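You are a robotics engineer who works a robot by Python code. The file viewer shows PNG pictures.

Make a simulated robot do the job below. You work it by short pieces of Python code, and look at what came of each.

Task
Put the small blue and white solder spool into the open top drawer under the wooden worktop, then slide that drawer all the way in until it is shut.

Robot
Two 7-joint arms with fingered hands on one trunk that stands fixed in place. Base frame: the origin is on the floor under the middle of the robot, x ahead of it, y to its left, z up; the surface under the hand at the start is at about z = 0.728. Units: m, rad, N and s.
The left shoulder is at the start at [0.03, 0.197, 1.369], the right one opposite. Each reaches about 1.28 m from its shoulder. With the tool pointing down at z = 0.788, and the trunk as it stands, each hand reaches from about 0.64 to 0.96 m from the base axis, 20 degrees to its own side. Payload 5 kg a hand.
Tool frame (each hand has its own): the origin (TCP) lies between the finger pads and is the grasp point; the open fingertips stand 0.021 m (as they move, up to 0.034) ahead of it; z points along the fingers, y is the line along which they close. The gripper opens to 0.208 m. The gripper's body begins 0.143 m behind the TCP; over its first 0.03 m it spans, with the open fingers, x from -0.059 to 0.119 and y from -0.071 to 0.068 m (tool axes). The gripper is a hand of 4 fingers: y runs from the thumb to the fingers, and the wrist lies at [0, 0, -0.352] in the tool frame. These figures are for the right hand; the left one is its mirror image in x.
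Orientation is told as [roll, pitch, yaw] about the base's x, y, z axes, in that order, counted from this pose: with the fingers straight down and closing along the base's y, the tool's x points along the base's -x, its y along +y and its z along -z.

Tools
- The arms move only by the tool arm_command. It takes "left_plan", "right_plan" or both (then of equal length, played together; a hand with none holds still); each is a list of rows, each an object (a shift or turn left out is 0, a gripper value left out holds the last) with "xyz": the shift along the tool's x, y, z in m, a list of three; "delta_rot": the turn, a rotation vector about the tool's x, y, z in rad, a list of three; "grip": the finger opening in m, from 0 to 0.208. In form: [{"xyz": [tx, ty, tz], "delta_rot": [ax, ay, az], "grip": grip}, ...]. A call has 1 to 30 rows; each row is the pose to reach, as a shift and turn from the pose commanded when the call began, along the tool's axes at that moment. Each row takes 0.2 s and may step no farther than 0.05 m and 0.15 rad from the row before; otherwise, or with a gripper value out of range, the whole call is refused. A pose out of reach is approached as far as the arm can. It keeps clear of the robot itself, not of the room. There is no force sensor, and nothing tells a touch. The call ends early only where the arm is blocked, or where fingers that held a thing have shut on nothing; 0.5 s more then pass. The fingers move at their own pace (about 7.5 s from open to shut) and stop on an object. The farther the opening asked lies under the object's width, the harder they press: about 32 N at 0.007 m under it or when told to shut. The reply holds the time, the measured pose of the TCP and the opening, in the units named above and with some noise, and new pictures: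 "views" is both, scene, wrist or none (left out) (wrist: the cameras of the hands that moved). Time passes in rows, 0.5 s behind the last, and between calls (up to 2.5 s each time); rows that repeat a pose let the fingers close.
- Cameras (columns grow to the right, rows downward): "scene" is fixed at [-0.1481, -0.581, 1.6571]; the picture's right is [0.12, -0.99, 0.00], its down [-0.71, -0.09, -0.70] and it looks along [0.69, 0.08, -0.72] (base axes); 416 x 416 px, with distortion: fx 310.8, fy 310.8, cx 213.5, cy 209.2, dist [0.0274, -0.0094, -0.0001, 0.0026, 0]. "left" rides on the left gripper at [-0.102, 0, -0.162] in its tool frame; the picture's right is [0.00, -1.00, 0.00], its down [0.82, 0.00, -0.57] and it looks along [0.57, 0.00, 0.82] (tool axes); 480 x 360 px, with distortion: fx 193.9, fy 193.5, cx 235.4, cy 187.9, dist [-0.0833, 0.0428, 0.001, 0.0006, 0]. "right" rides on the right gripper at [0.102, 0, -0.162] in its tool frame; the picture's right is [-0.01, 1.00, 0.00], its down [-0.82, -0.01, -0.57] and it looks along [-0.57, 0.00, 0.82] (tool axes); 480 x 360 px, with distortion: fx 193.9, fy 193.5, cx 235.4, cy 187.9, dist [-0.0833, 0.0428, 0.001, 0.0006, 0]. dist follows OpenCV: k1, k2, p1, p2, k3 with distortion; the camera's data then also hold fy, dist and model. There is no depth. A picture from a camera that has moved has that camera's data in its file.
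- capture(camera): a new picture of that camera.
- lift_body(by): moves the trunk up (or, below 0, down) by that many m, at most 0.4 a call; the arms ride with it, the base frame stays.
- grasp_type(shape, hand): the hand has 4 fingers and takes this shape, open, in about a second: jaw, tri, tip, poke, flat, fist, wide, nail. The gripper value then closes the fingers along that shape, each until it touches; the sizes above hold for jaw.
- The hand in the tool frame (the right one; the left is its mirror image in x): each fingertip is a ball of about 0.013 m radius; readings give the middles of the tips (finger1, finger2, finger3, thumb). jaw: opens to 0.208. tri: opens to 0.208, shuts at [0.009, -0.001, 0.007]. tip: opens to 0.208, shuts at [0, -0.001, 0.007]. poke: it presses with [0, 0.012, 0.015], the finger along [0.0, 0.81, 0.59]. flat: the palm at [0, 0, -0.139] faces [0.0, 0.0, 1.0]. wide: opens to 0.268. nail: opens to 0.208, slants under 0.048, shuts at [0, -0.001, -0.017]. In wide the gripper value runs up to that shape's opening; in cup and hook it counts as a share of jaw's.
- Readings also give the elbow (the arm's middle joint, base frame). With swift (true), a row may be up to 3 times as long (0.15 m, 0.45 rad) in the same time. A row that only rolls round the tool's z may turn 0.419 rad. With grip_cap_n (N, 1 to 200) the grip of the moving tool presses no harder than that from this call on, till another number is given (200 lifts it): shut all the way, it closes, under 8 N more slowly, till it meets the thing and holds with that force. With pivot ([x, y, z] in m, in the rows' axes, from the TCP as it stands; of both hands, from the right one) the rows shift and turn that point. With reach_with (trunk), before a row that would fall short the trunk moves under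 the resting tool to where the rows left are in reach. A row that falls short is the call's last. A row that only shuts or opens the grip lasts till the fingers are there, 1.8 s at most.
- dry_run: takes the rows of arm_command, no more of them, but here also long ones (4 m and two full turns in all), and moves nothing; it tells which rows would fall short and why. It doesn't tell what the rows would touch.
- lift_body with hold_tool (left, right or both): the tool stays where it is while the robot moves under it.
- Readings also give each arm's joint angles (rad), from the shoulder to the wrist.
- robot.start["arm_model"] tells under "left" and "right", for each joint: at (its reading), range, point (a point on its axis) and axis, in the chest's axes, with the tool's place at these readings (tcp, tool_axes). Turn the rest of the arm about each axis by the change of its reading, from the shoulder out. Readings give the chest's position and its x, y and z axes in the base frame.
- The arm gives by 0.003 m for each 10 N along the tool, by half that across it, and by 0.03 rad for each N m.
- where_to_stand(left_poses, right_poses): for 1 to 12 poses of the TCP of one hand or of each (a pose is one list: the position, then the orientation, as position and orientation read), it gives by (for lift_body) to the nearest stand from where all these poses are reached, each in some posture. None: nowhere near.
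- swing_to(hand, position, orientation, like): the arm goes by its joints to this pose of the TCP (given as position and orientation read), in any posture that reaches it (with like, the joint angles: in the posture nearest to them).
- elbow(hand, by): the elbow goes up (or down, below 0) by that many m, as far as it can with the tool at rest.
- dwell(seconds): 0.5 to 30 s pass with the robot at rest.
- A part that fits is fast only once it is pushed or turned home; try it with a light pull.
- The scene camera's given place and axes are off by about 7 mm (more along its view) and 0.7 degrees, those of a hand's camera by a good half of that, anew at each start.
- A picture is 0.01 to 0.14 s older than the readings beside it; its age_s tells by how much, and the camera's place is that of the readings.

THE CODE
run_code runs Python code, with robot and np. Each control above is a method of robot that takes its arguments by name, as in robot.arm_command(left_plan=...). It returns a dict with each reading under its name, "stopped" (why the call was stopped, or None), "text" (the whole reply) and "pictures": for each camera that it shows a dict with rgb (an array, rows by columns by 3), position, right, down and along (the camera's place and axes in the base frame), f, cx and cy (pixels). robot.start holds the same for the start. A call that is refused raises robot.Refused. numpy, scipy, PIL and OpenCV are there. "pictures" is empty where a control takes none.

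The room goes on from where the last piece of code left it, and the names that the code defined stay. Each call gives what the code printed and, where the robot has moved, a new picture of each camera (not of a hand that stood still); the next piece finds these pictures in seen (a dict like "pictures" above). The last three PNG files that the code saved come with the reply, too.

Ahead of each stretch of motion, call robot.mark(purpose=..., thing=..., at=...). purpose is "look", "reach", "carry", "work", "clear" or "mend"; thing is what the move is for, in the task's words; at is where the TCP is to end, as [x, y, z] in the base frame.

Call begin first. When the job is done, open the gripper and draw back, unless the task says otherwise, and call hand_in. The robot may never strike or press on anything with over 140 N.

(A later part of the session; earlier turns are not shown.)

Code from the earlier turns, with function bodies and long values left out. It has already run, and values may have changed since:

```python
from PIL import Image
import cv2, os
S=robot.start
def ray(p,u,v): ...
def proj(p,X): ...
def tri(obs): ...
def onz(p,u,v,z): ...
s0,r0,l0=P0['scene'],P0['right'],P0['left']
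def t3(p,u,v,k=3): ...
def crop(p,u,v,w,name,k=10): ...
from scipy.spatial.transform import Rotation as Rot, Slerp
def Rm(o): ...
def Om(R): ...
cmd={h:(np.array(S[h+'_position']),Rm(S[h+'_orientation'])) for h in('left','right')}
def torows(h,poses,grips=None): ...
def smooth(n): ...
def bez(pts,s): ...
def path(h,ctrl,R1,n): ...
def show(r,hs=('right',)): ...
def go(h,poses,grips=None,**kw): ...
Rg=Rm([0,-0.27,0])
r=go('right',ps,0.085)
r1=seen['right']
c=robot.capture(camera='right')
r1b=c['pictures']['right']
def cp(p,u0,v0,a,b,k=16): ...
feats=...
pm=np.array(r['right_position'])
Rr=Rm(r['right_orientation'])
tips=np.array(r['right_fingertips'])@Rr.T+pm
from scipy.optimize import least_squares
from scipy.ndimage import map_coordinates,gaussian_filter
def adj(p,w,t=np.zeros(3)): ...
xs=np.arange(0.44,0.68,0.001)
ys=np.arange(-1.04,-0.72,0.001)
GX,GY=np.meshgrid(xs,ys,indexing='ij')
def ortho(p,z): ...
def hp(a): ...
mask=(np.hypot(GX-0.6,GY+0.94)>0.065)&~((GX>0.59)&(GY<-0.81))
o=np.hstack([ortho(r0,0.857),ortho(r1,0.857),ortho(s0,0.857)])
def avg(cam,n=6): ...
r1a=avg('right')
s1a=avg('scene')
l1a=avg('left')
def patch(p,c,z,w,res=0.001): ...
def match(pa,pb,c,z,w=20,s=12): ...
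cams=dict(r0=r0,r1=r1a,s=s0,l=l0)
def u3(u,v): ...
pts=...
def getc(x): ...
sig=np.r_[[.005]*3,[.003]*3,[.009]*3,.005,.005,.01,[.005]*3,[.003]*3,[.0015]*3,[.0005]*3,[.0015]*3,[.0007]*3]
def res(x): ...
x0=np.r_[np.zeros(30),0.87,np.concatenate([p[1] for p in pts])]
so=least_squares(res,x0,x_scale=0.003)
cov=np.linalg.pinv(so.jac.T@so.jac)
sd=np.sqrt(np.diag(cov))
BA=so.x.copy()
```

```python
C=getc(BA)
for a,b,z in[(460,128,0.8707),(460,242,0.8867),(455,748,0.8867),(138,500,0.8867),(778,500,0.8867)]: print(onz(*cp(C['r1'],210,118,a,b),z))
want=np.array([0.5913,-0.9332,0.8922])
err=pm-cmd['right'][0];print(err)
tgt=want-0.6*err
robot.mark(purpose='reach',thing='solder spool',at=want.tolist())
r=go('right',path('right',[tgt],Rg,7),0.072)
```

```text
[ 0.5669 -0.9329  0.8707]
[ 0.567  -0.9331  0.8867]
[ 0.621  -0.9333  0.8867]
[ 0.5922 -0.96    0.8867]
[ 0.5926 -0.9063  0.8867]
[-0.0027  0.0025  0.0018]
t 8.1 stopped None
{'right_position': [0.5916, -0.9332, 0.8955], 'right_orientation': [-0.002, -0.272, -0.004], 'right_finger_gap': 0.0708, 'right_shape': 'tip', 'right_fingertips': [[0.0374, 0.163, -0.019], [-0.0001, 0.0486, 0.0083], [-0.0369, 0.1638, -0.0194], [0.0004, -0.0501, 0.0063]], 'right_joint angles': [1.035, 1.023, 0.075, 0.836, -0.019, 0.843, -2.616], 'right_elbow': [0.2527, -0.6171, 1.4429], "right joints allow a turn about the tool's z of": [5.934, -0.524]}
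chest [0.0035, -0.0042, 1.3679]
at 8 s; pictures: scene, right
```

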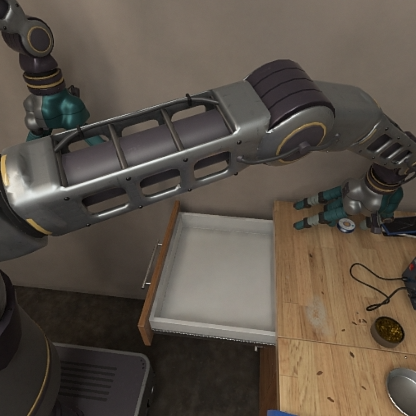

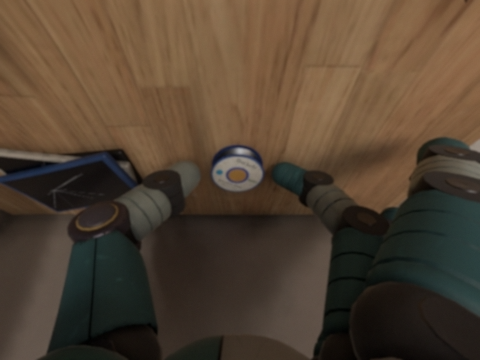

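```python
print(r['text']);print(cmd['right'][0])
r2=avg('right');print(seen['right']['position'],r2['along'])
Rr=Rm(r['right_orientation']);pm2=np.array(r['right_position'])
def tcp_from_cam(p,off=np.array([0.102,0,-0.162])):
    A=np.stack([p['right'],p['down'],p['along']],1)
    A0=np.stack([r0['right'],r0['down'],r0['along']],1)
    T=A@A0.T@Rm(S['right_orientation']);return p['position']-T@off,Om(T)
for p in (r0,r1a,r2): print(tcp_from_cam(p))
r2c=adj(r2,BA[0:3],BA[3:6])
for c_,z in [((0.499,-0.88),0.8707),((0.511,-0.97),0.8707),((0.511,-1.005),0.8707),((0.545,-1.03),0.8707),((0.5932,-0.9332),0.8867)]:
    X,sc=match(C['r1'],r2c,c_,z);X0,sc0=match(C['r1'],C['r0'],c_,z)
    print(X-np.array([*c_,z]),sc,tri([(C['r1'],*proj(C['r1'],[*c_,z])[0]),(r2c,*proj(r2c,X)[0])]),tri([(C['r0'],*proj(C['r0'],X0)[0]),(r2c,*proj(r2c,X)[0])]))
crop(r2,238,172,80,'c1.png',7);crop(avg('scene'),350,220,45,'c2.png',10)
```

```text
time_s: 8.1
left_position: [0.5449, -0.0908, 1.0772]
left_orientation: [0.002, 0.003, 0.0]
left_finger_gap: 0.2076
left_shape: jaw
left_fingertips: [[-0.0368, 0.1171, 0.0081], [-0.0006, 0.1168, 0.0084], [0.0371, 0.1162, 0.0079], [0.0005, -0.1199, 0.0063]]
left_joint angles: [-0.885, 0.77, -0.471, 1.951, 0.03, 0.651, 2.051]
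left_elbow: [0.273, 0.0561, 1.7589]
right_position: [0.5916, -0.9332, 0.8955]
right_orientation: [-0.002, -0.272, -0.004]
right_finger_gap: 0.0708
right_shape: tip
right_fingertips: [[0.0374, 0.163, -0.019], [-0.0001, 0.0486, 0.0083], [-0.0369, 0.1638, -0.0194], [0.0004, -0.0501, 0.0063]]
right_joint angles: [1.035, 1.023, 0.075, 0.836, -0.019, 0.843, -2.616]
right_elbow: [0.2527, -0.6171, 1.4429]
right joints allow a turn about the tool's z of: [5.934, -0.524]
trunk travel left (down, up): [-0.222, 0.268]
chest position: [0.0035, -0.0042, 1.3679]
chest axes: [[1.0, -0.0001, -0.0031], [0.0001, 1.0, 0.0033], [0.0031, -0.0033, 1.0]]
[ 0.5929 -0.9347  0.8911]
right [array([ 0.4492, -0.9321,  1.0246]), array([ 0.4492, -0.9321,  1.0246]), array([ 0.4492, -0.9321,  1.0246])]
[ 0.4492 -0.9321  1.0246] [ 0.7698 -0.0091 -0.6382]
(array([ 0.5291, -0.6083,  1.1101]), array([-0.001,  0.002,  0.001]))
(array([ 0.5665, -0.9353,  0.9655]), array([ 0.0007, -0.2705, -0.005 ]))
(array([ 0.5906, -0.9334,  0.8956]), array([-0.0043, -0.2693, -0.0043]))
[ 0.0009 -0.      0.    ] 0.9442493 (array([ 0.4999, -0.8796,  0.8693]), [0.0004, 0.0004]) (array([ 0.4994, -0.88  ,  0.8708]), [0.0004, 0.0004])
[0.0005 0.0006 0.    ] 0.79609114 (array([ 0.514 , -0.9711,  0.8635]), [0.0003, 0.0003]) (array([ 0.511 , -0.9691,  0.8716]), [0.0, 0.0])
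[0.0009 0.0001 0.    ] 0.9594358 (array([ 0.5117, -1.0052,  0.8701]), [0.0004, 0.0004]) (array([ 0.5111, -1.0042,  0.8719]), [0.0003, 0.0003])
[ 0.0009 -0.      0.    ] 0.98962504 (array([ 0.545 , -1.0296,  0.8715]), [0.0004, 0.0004]) (array([ 0.545 , -1.0291,  0.872 ]), [0.0001, 0.0001])
[0.0008 0.0001 0.    ] 0.9938904 (array([ 0.5906, -0.9332,  0.8899]), [0.0001, 0.0001]) (array([ 0.5933, -0.933 ,  0.8872]), [0.0001, 0.0001])
scene [array([-0.1481, -0.581 ,  1.6571]), array([-0.1481, -0.581 ,  1.6571]), array([-0.1481, -0.581 ,  1.6571])]
at 8 s; pictures: c1.png, c2.png
```

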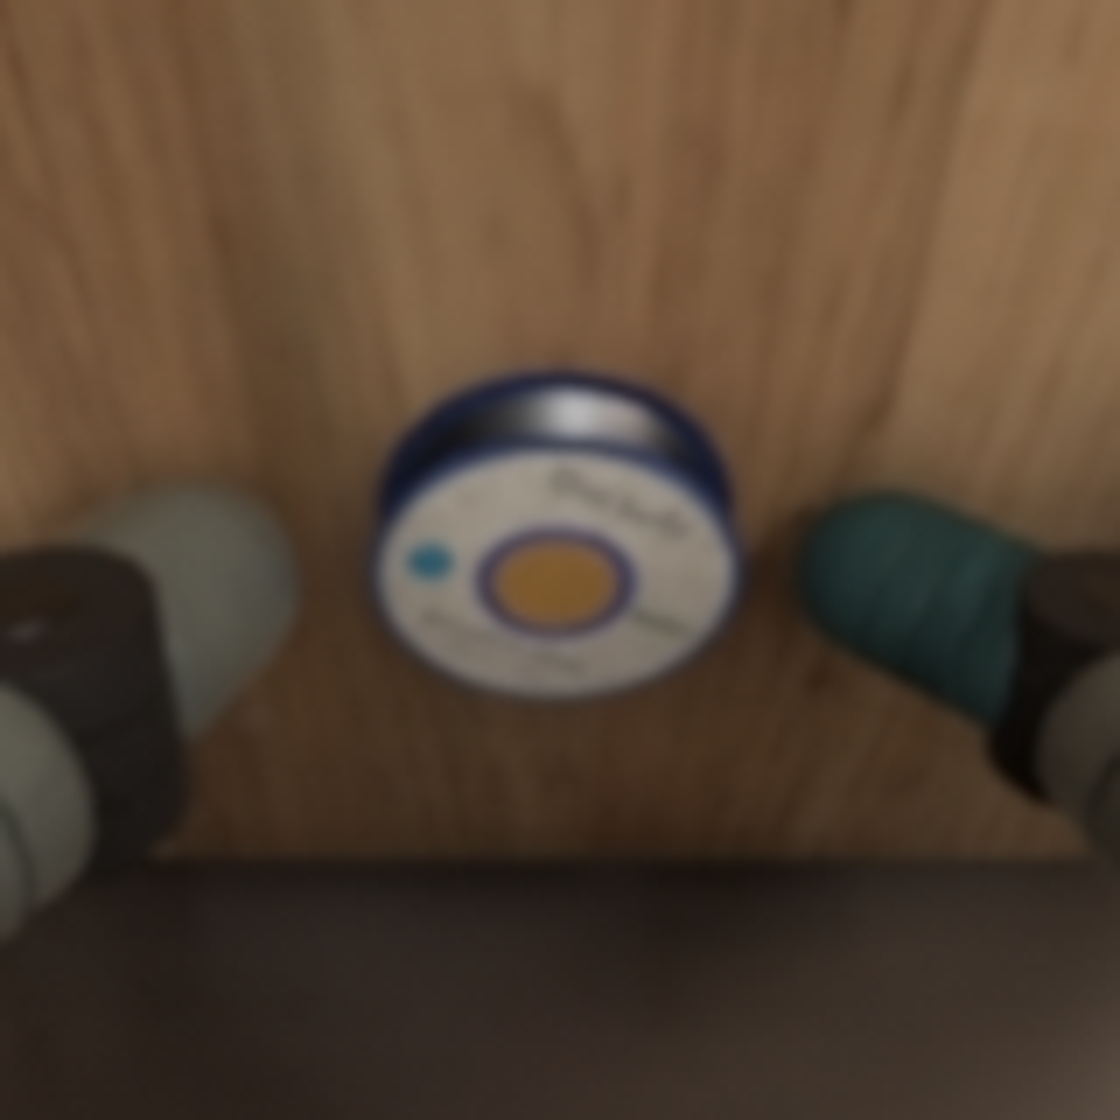

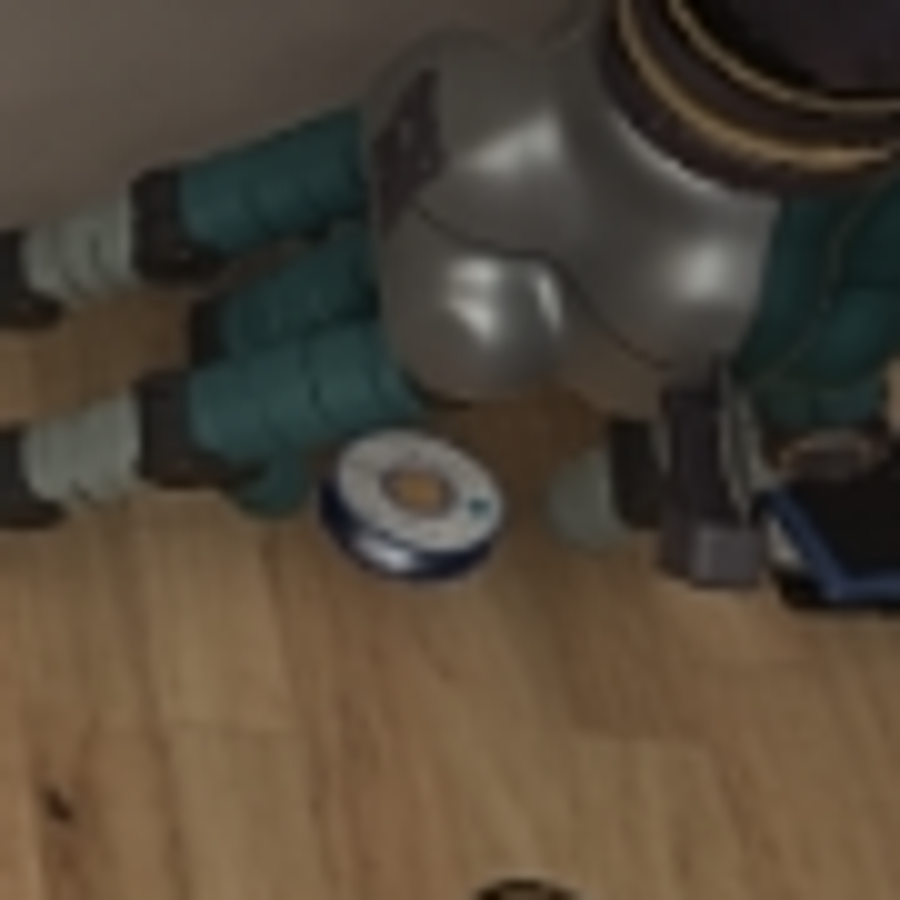

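```python
tgt=cmd['right'][0]+np.array([0.0003,0,-0.004])
r=go('right',[(tgt,Rg)]*3,[0.066,0.06,0.0],grip_cap_n=10,views='wrist')
r3=avg('right');print(tcp_from_cam(r3))
crop(r3,238,172,80,'c1.png',7);crop(avg('scene'),350,220,45,'c2.png',10)
```

```text
t 9.4 stopped None
{'right_position': [0.5918, -0.9351, 0.8936], 'right_orientation': [-0.008, -0.272, -0.002], 'right_finger_gap': 0.0536, 'right_shape': 'tip', 'right_fingertips': [[0.0371, 0.1349, 0.0017], [-0.0008, 0.0333, 0.0062], [-0.0366, 0.1339, 0.0019], [0.0, -0.0419, 0.0051]], 'right_joint angles': [1.035, 1.021, 0.073, 0.841, -0.021, 0.831, -2.616], 'right_elbow': [0.2548, -0.6156, 1.4448], "right joints allow a turn about the tool's z of": [5.934, -0.524]}
chest [0.0033, -0.0042, 1.3679]
right [array([ 0.4494, -0.9309,  1.0235]), array([ 0.4494, -0.9309,  1.0235]), array([ 0.4494, -0.9309,  1.0235])]
(array([ 0.591 , -0.9327,  0.8947]), array([-0.0112, -0.2709,  0.0002]))
scene [array([-0.1481, -0.581 ,  1.6571]), array([-0.1481, -0.581 ,  1.6571]), array([-0.1481, -0.581 ,  1.6571])]
at 9 s; pictures: scene, right, c1.png, c2.png
```

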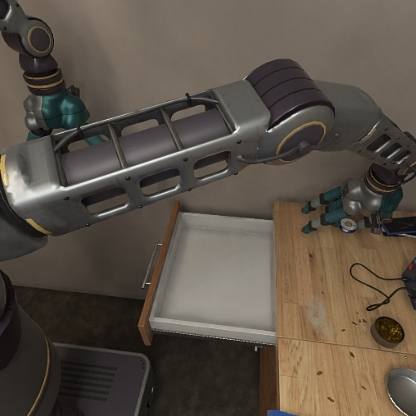

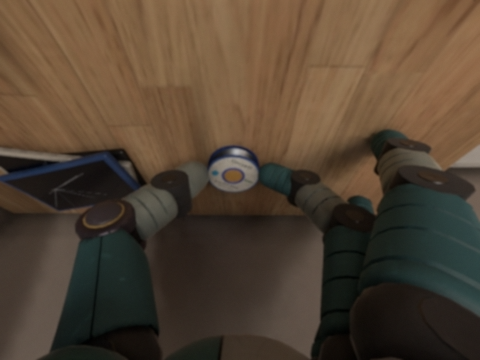

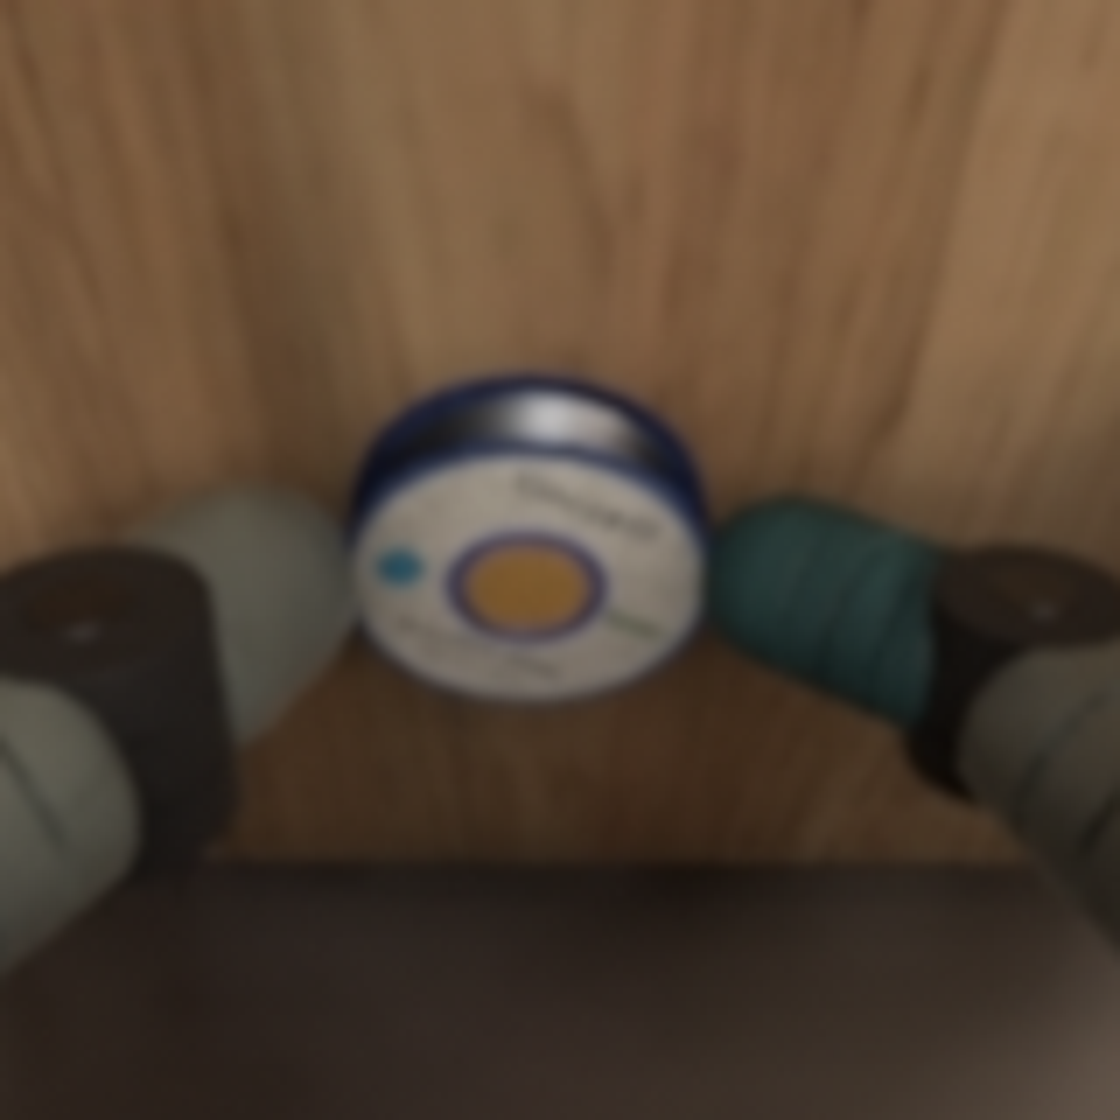

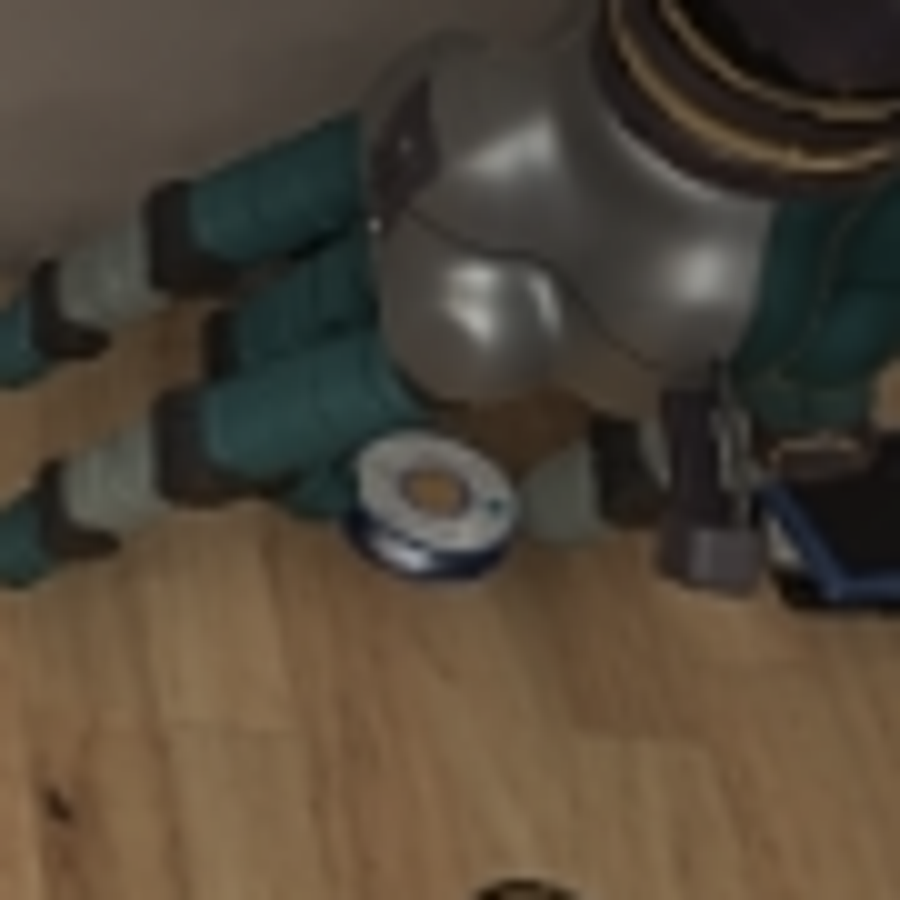

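```python
robot.mark(purpose='carry',thing='solder spool',at=[0.47,-0.575,0.752])
p=cmd['right'][0]
r=go('right',path('right',[p+[0,0,0.035],p+[-0.005,0.008,0.055]],Rg,7),views='wrist')
r4=avg('right');print(tcp_from_cam(r4))
crop(r4,238,172,80,'c1.png',7);crop(avg('scene'),350,210,45,'c2.png',10)
```

```text
t 11.2 stopped None
{'right_position': [0.5883, -0.9249, 0.9454], 'right_orientation': [0.002, -0.272, -0.006], 'right_finger_gap': 0.0497, 'right_shape': 'tip', 'right_fingertips': [[0.0368, 0.1243, 0.0063], [0.0003, 0.0364, 0.0074], [-0.037, 0.1244, 0.0066], [0.0, -0.0399, 0.0047]], 'right_joint angles': [1.016, 0.916, 0.049, 0.939, 0.009, 0.843, -2.615], 'right_elbow': [0.2442, -0.6083, 1.4942], "right joints allow a turn about the tool's z of": [5.934, -0.524]}
chest [0.0039, -0.0045, 1.368]
right [array([ 0.4449, -0.9225,  1.0753]), array([ 0.4449, -0.9225,  1.0753]), array([ 0.4449, -0.9225,  1.0753])]
(array([ 0.5863, -0.923 ,  0.9463]), array([-0.0007, -0.2696, -0.0025]))
scene [array([-0.1481, -0.581 ,  1.6571]), array([-0.1481, -0.581 ,  1.6571]), array([-0.1481, -0.581 ,  1.6571])]
at 11 s; pictures: scene, right, c1.png, c2.png
```

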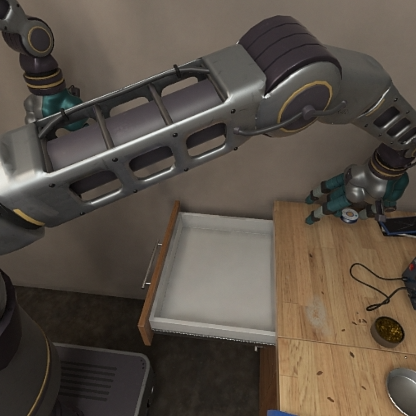

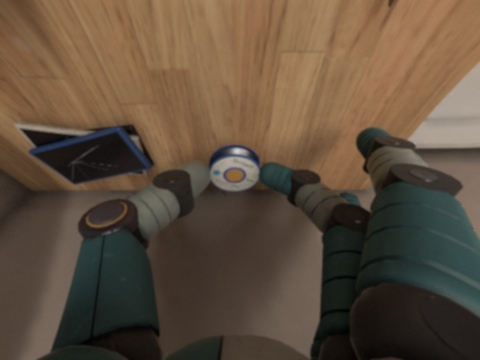

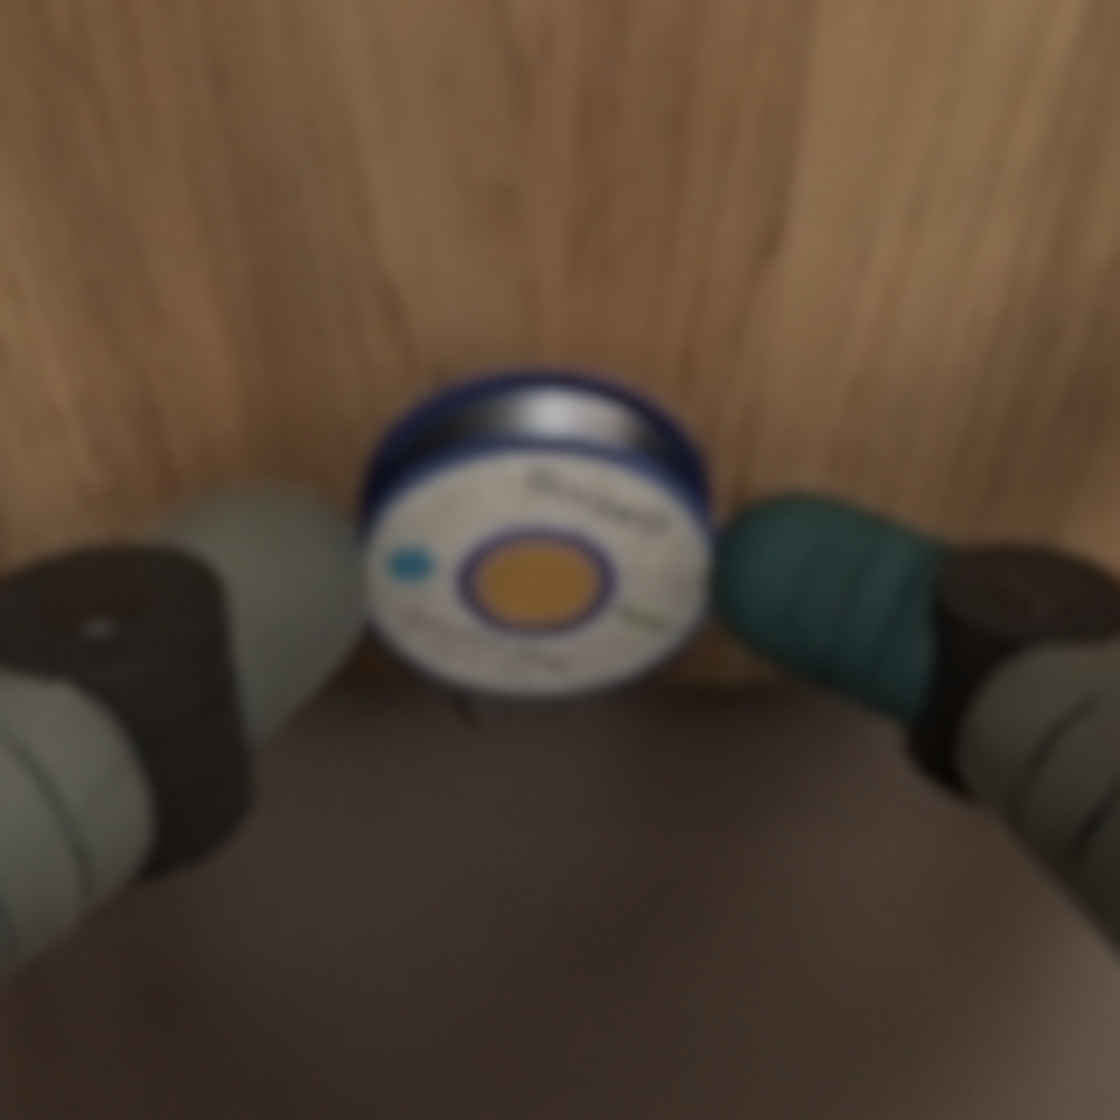

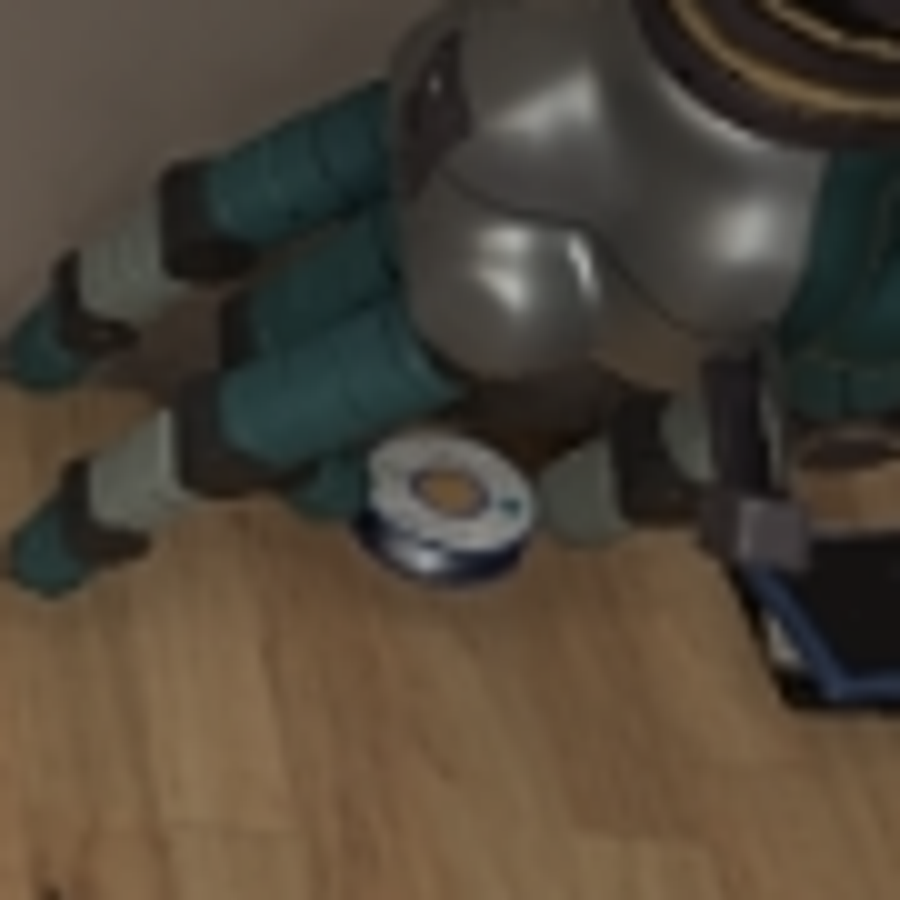

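```python
def onplane(p,u,v,ax,val):
    o,d=ray(p,u,v);return o+d*(val-o[ax])/d[ax]
sC,lC,r0C=C['s'],C['l'],C['r0']
for z in (0.71,0.72,0.728,0.735):
    print(z,'far edge: r0',onz(*t3(r0C,780,436),z),'l',onz(*t3(lC,1250,162),z),'s',onz(*t3(sC,680,693),z),'| corner',onz(*t3(r0C,955,436),z),onz(*t3(sC,550,683),z),'near',onz(*t3(lC,1250,595),z))
print(tri([t3(r0C,955,436),t3(sC,550,683)]))
Rp=Rm([0.045,-0.2,0])
ps=path('right',[[0.55,-0.75,0.985],[0.48,-0.55,1.0],[0.47,-0.558,0.96],[0.47,-0.558,0.775]],Rp,20)
for p,_ in ps: print(p)
print(robot.dry_run(right_plan=torows('right',ps+[([0.47,-0.558,0.745],Rp)]))['text'])
Image.fromarray(s1a['rgb']).crop((125,190,305,370)).resize((1260,1260),Image.BICUBIC).save('c1.png')
Image.fromarray(l1a['rgb']).crop((280,0,480,280)).resize((1000,1400),Image.BICUBIC).save('c2.png')
```

```text
0.71 far edge: r0 [ 0.6559 -0.5364  0.71  ] l [ 0.6502 -0.5082  0.71  ] s [ 0.6648 -0.5344  0.71  ] | corner [ 0.6543 -0.3556  0.71  ] [ 0.6607 -0.359   0.71  ] near [ 0.2248 -0.7481  0.71  ]
0.72 far edge: r0 [ 0.6519 -0.5377  0.72  ] l [ 0.6501 -0.5004  0.72  ] s [ 0.6562 -0.5348  0.72  ] | corner [ 0.6503 -0.3601  0.72  ] [ 0.6522 -0.3613  0.72  ] near [ 0.2326 -0.7357  0.72  ]
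0.728 far edge: r0 [ 0.6486 -0.5387  0.728 ] l [ 0.65   -0.4941  0.728 ] s [ 0.6494 -0.5352  0.728 ] | corner [ 0.647  -0.3637  0.728 ] [ 0.6454 -0.3632  0.728 ] near [ 0.239  -0.7259  0.728 ]
0.735 far edge: r0 [ 0.6458 -0.5397  0.735 ] l [ 0.65   -0.4886  0.735 ] s [ 0.6434 -0.5356  0.735 ] | corner [ 0.6442 -0.3669  0.735 ] [ 0.6394 -0.3648  0.735 ] near [ 0.2445 -0.7172  0.735 ]
(array([ 0.6483, -0.3623,  0.7247]), [0.0001, 0.0001])
[ 0.5874 -0.9229  0.943 ]
[ 0.585  -0.9122  0.9455]
[ 0.5811 -0.8952  0.9494]
[ 0.5757 -0.8728  0.9541]
[ 0.5689 -0.8457  0.9593]
[ 0.5606 -0.8147  0.9646]
[ 0.5511 -0.7806  0.9695]
[ 0.5403 -0.7442  0.9735]
[ 0.5285 -0.7062  0.9759]
[ 0.5158 -0.6676  0.9753]
[ 0.5025 -0.6296  0.9696]
[ 0.4893 -0.5955  0.9542]
[ 0.4792 -0.5725  0.926 ]
[ 0.4739 -0.5625  0.8922]
[ 0.4715 -0.5591  0.86  ]
[ 0.4705 -0.5582  0.8316]
[ 0.4702 -0.558   0.8081]
[ 0.47   -0.558   0.7902]
[ 0.47   -0.558   0.7789]
[ 0.47  -0.558  0.775]
every row is in reach
right fingertips at the last pose, as now bent (base frame): [[0.434, -0.431, 0.74], [0.472, -0.519, 0.741], [0.507, -0.432, 0.755], [0.472, -0.595, 0.741]]
at 11 s; pictures: scene, c1.png, c2.png
```

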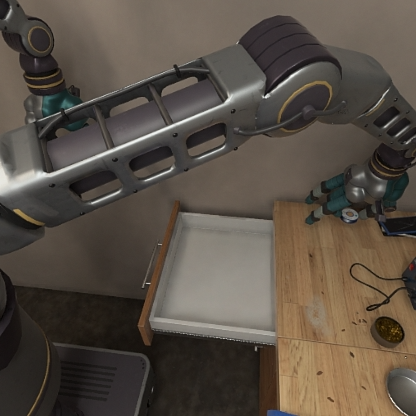

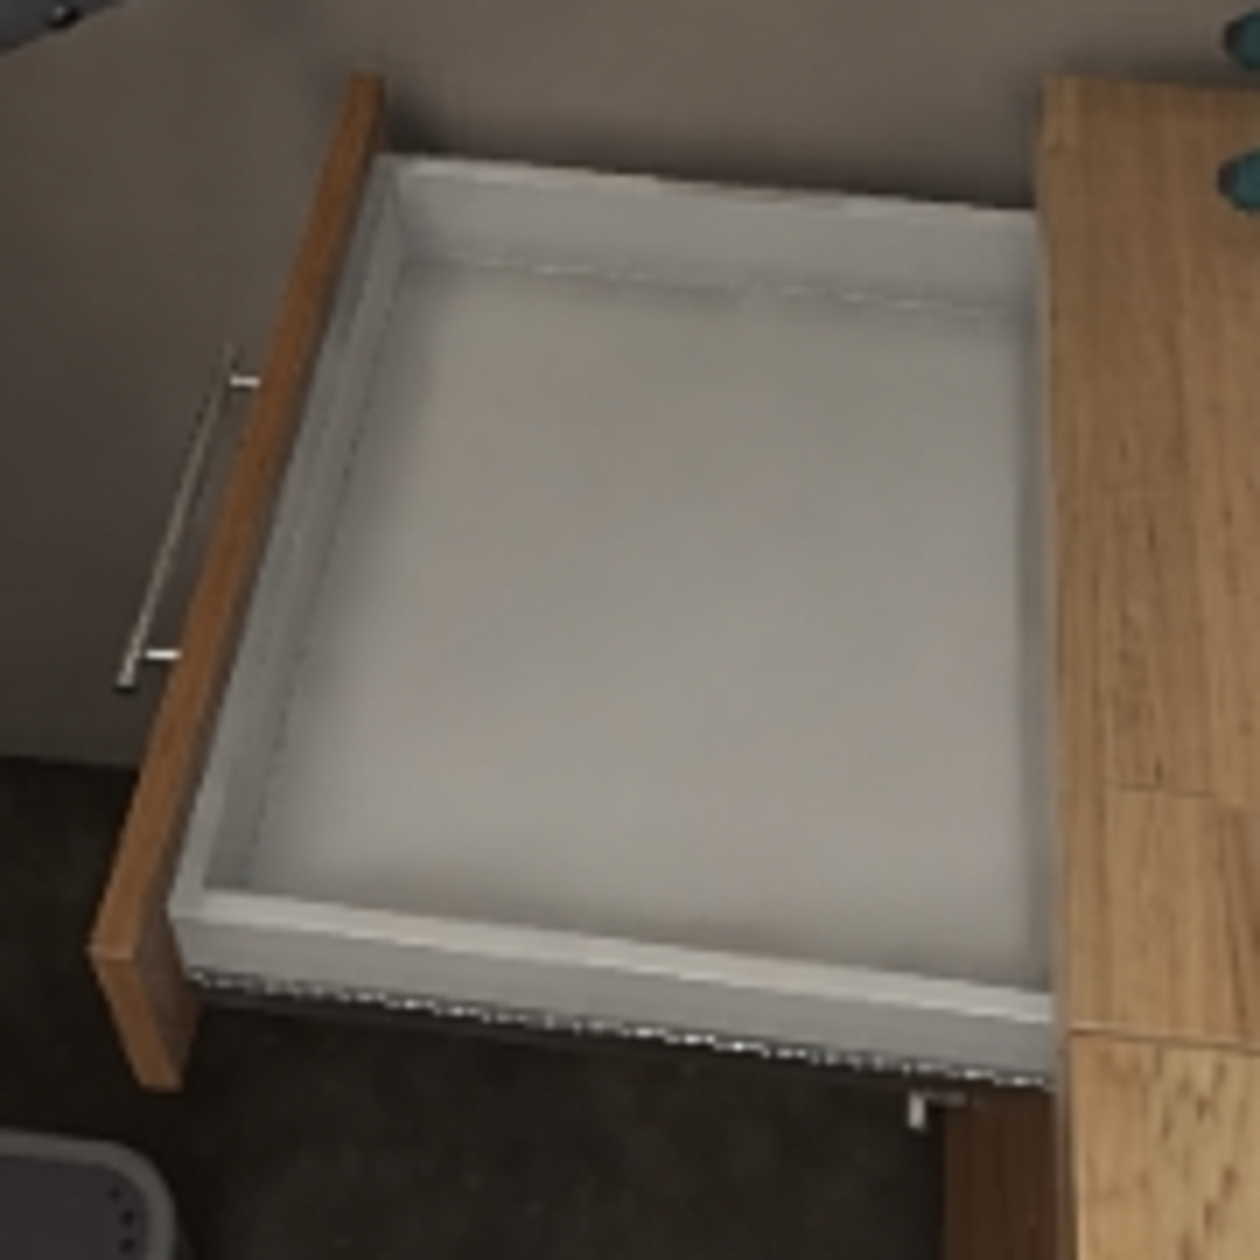

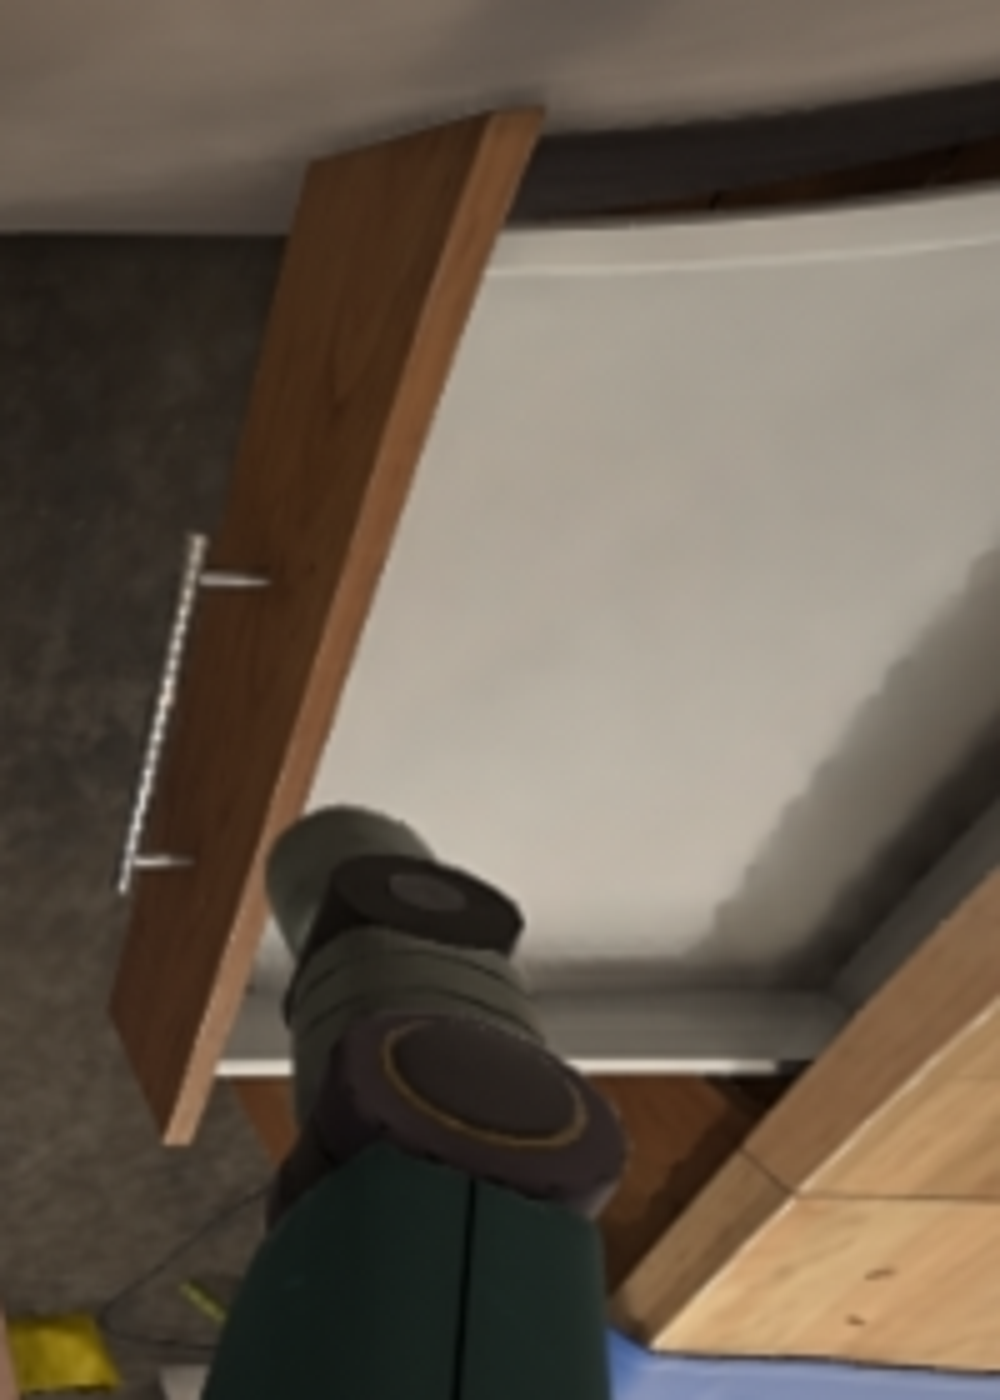

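```python
robot.mark(purpose='carry',thing='solder spool',at=[0.47,-0.558,0.750])
ps=path('right',[[0.55,-0.75,0.98],[0.48,-0.55,0.995],[0.47,-0.56,0.95],[0.47,-0.56,0.7495]],Rp,23)
r=go('right',ps)
r5=avg('right');print(tcp_from_cam(r5))
crop(r5,238,172,80,'c1.png',7);crop(avg('scene'),220,260,75,'c2.png',7)
Image.fromarray(avg('left')['rgb']).crop((280,0,480,280)).resize((1000,1400),Image.BICUBIC).save('c3.png')
```

```text
t 16.0 stopped None
{'right_position': [0.4678, -0.5589, 0.7569], 'right_orientation': [0.05, -0.201, -0.002], 'right_finger_gap': 0.0479, 'right_shape': 'tip', 'right_fingertips': [[0.0368, 0.1243, 0.0063], [0.0003, 0.0347, 0.0085], [-0.037, 0.1244, 0.0066], [0.0, -0.0403, 0.0061]], 'right_joint angles': [0.843, 0.85, -0.049, 1.953, -0.152, -0.023, -2.327], 'right_elbow': [0.2882, -0.5706, 1.5336], "right joints allow a turn about the tool's z of": [6.283, -2.094]}
chest [0.005, -0.0043, 1.3668]
right [array([ 0.3353, -0.5652,  0.8943]), array([ 0.3353, -0.5652,  0.8943]), array([ 0.3353, -0.5652,  0.8943])]
(array([ 0.4672, -0.5572,  0.7558]), array([ 0.049 , -0.1988,  0.0002]))
scene [array([-0.1481, -0.581 ,  1.6571]), array([-0.1481, -0.581 ,  1.6571]), array([-0.1481, -0.581 ,  1.6571])]
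left [array([ 0.6474, -0.0904,  1.2393]), array([ 0.6474, -0.0904,  1.2393]), array([ 0.6474, -0.0904,  1.2393])]
at 16 s; pictures: scene, right, c1.png, c2.png, c3.png
```

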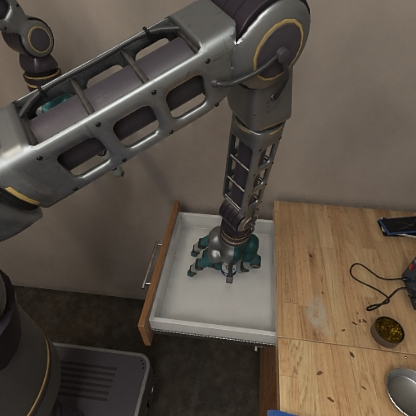

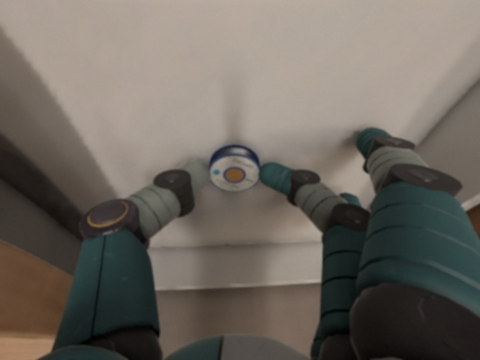

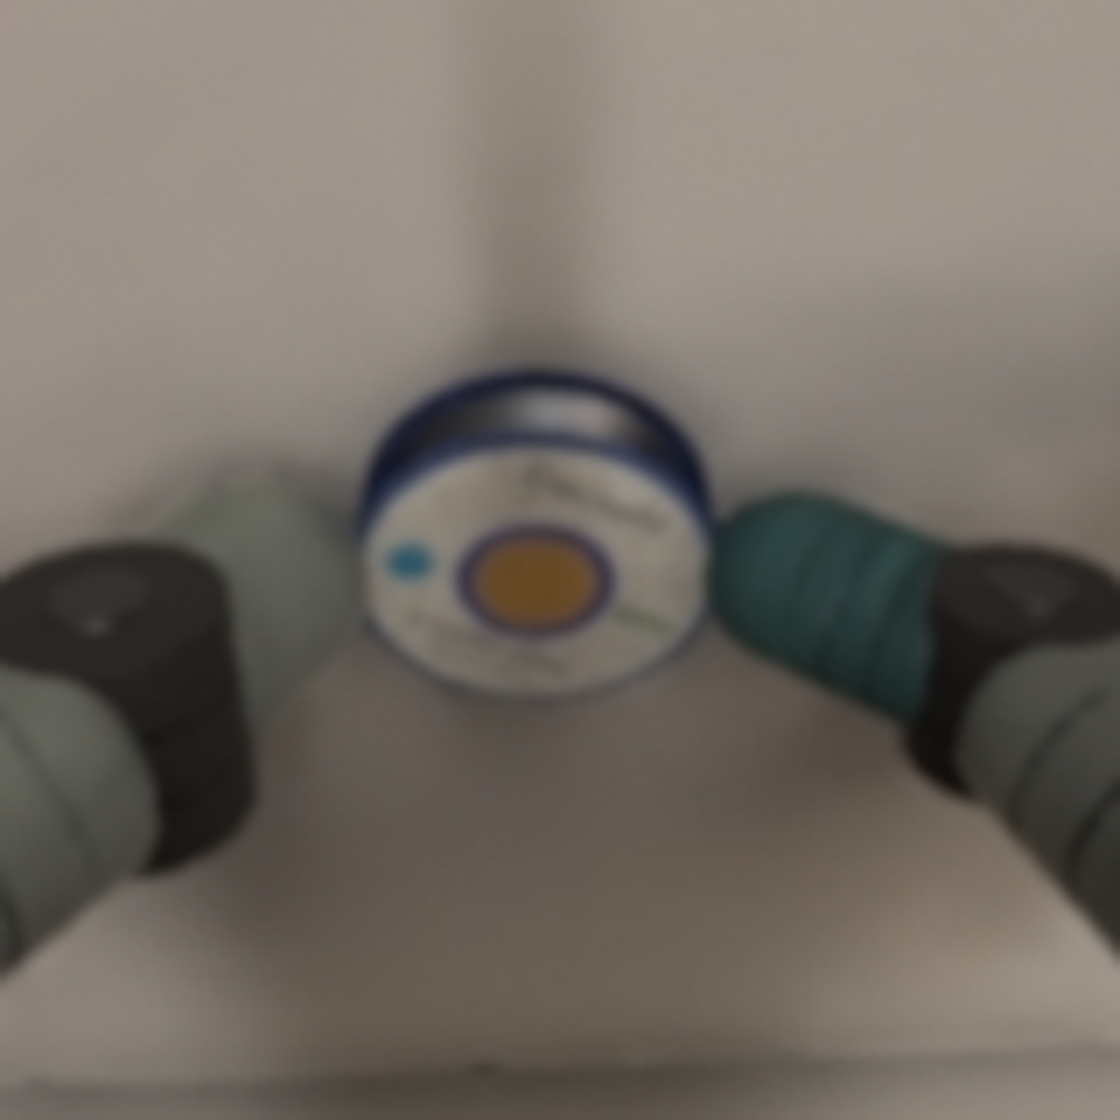

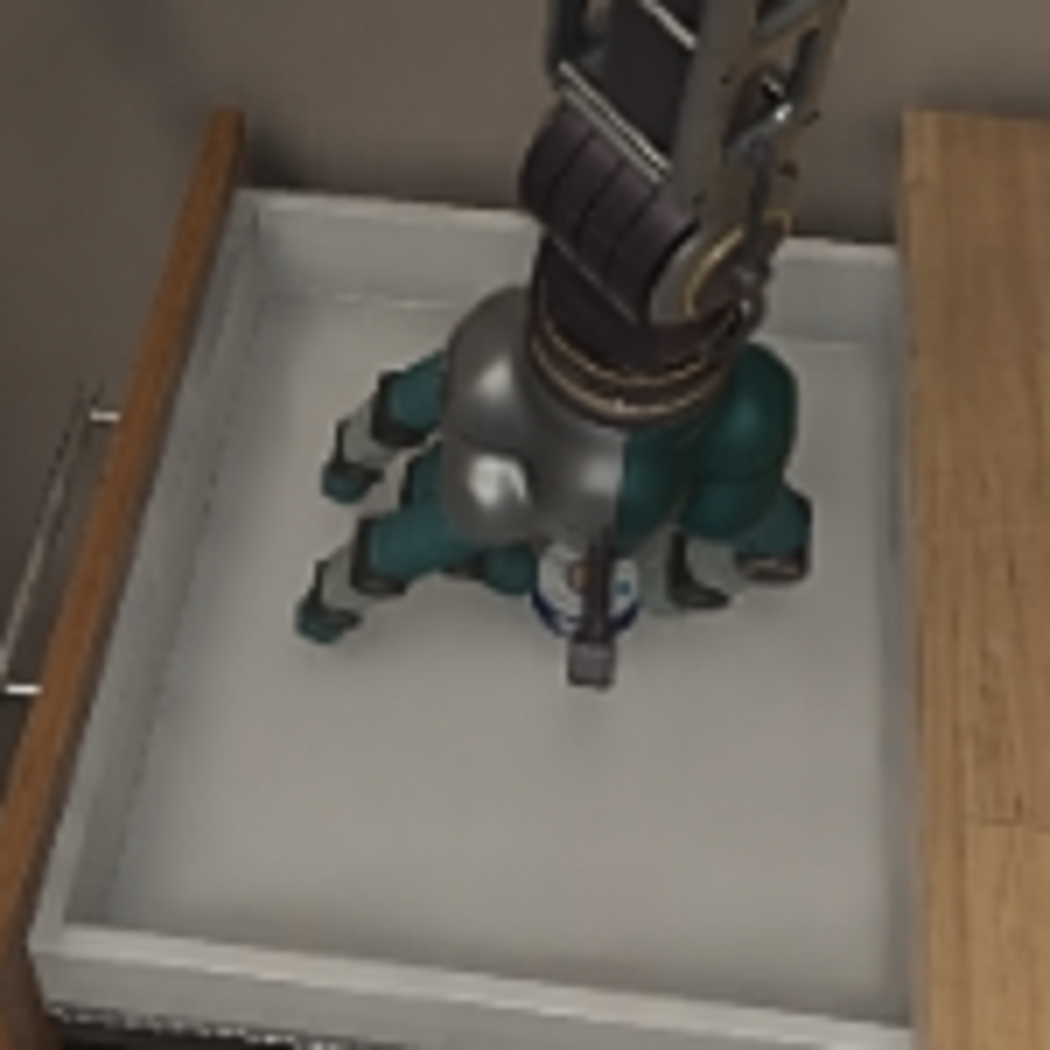

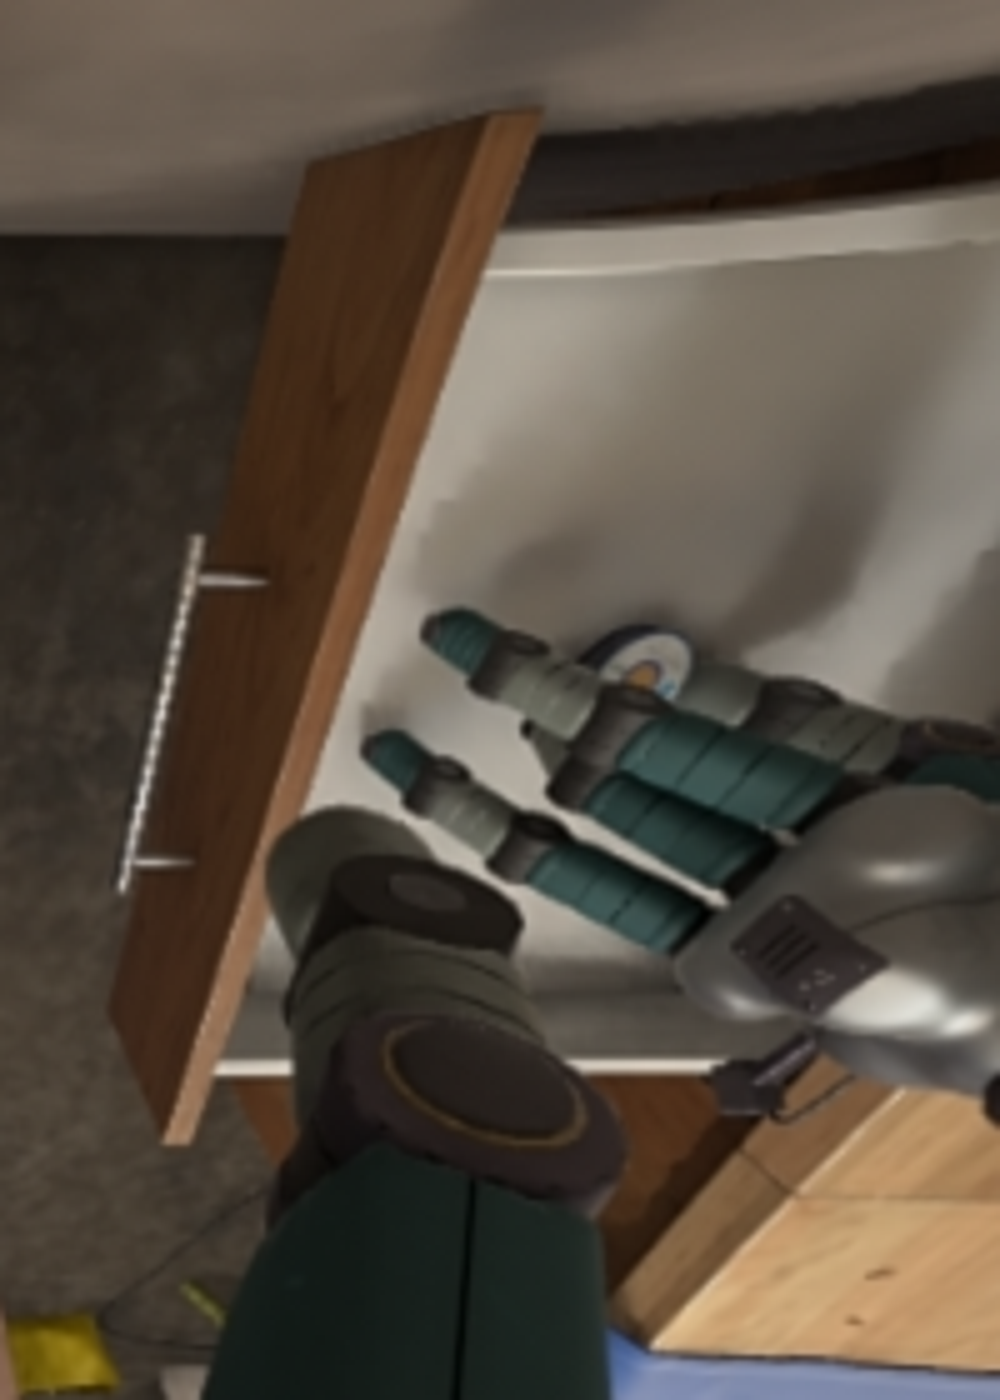

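```python
r5c=adj(r5,BA[0:3],BA[3:6])
print('floor',onplane(*cp(r5c,158,92,560,1068,7),0,0.6495))
print('spool bottom near edge', onplane(*cp(r5c,158,92,540,369,7),0,0.4685-0.027))
lCa=adj(l1a,BA[12:15],BA[15:18])
for n,o in dict(top_outer_near=[cp(sC,125,190,90,947,7),cp(lCa,280,0,165,1143,5)],top_inner_near=[cp(sC,125,190,134,952,7),cp(lCa,280,0,193,1144,5)],
   bot_outer_near=[cp(sC,125,190,140,1087,7),cp(lCa,280,0,108,1012,5)],top_outer_far=[cp(sC,125,190,354,72,7),cp(lCa,280,0,493,112,5)],
   post_near=[cp(sC,125,190,134,653,7),cp(lCa,280,0,128,862,5)],post_far=[cp(sC,125,190,222,380,7),cp(lCa,280,0,190,578,5)]).items(): print(n,*tri(o))
print('top underside',onplane(*cp(lCa,280,0,745,1150,5),1,-0.702))
print('lower handle end',onplane(*cp(sC,125,190,917,1128,7),0,0.345),'lower front edge',onz(*cp(sC,125,190,945,1200,7),0.1),onz(*cp(sC,125,190,945,1200,7),0.0))
Image.fromarray(r5['rgb']).resize((1440,1080),Image.LANCZOS).save('c2.png')
for a,b in [(5,335),(50,335),(5,270),(60,300)]: print(a,b,onplane(r5c,a,b,0,0.675))
```

```text
floor [ 0.6495 -0.5521  0.7299]
spool bottom near edge [ 0.4415 -0.5583  0.7343]
top_outer_near [ 0.1982 -0.33    0.8276] [0.0001, 0.0001]
top_inner_near [ 0.1979 -0.3477  0.8284] [0.0, 0.0]
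bot_outer_near [ 0.1957 -0.3302  0.6956] [0.0006, 0.0006]
top_outer_far [ 0.6934 -0.3291  0.8278] [0.0013, 0.0013]
post_near [ 0.3635 -0.2903  0.7635] [0.0006, 0.0006]
post_far [ 0.5249 -0.2901  0.7634] [0.0003, 0.0003]
top underside [ 0.1953 -0.702   0.8349]
lower handle end [ 0.345  -0.6917  0.3659] lower front edge [ 0.4014 -0.7344  0.1   ] [ 0.4365 -0.7443  0.    ]
5 335 [ 0.675  -0.8809  0.8378]
50 335 [ 0.675  -0.8232  0.8452]
5 270 [ 0.675  -0.9559  0.7486]
60 300 [ 0.675  -0.8372  0.8028]
at 16 s; pictures: c2.png
```

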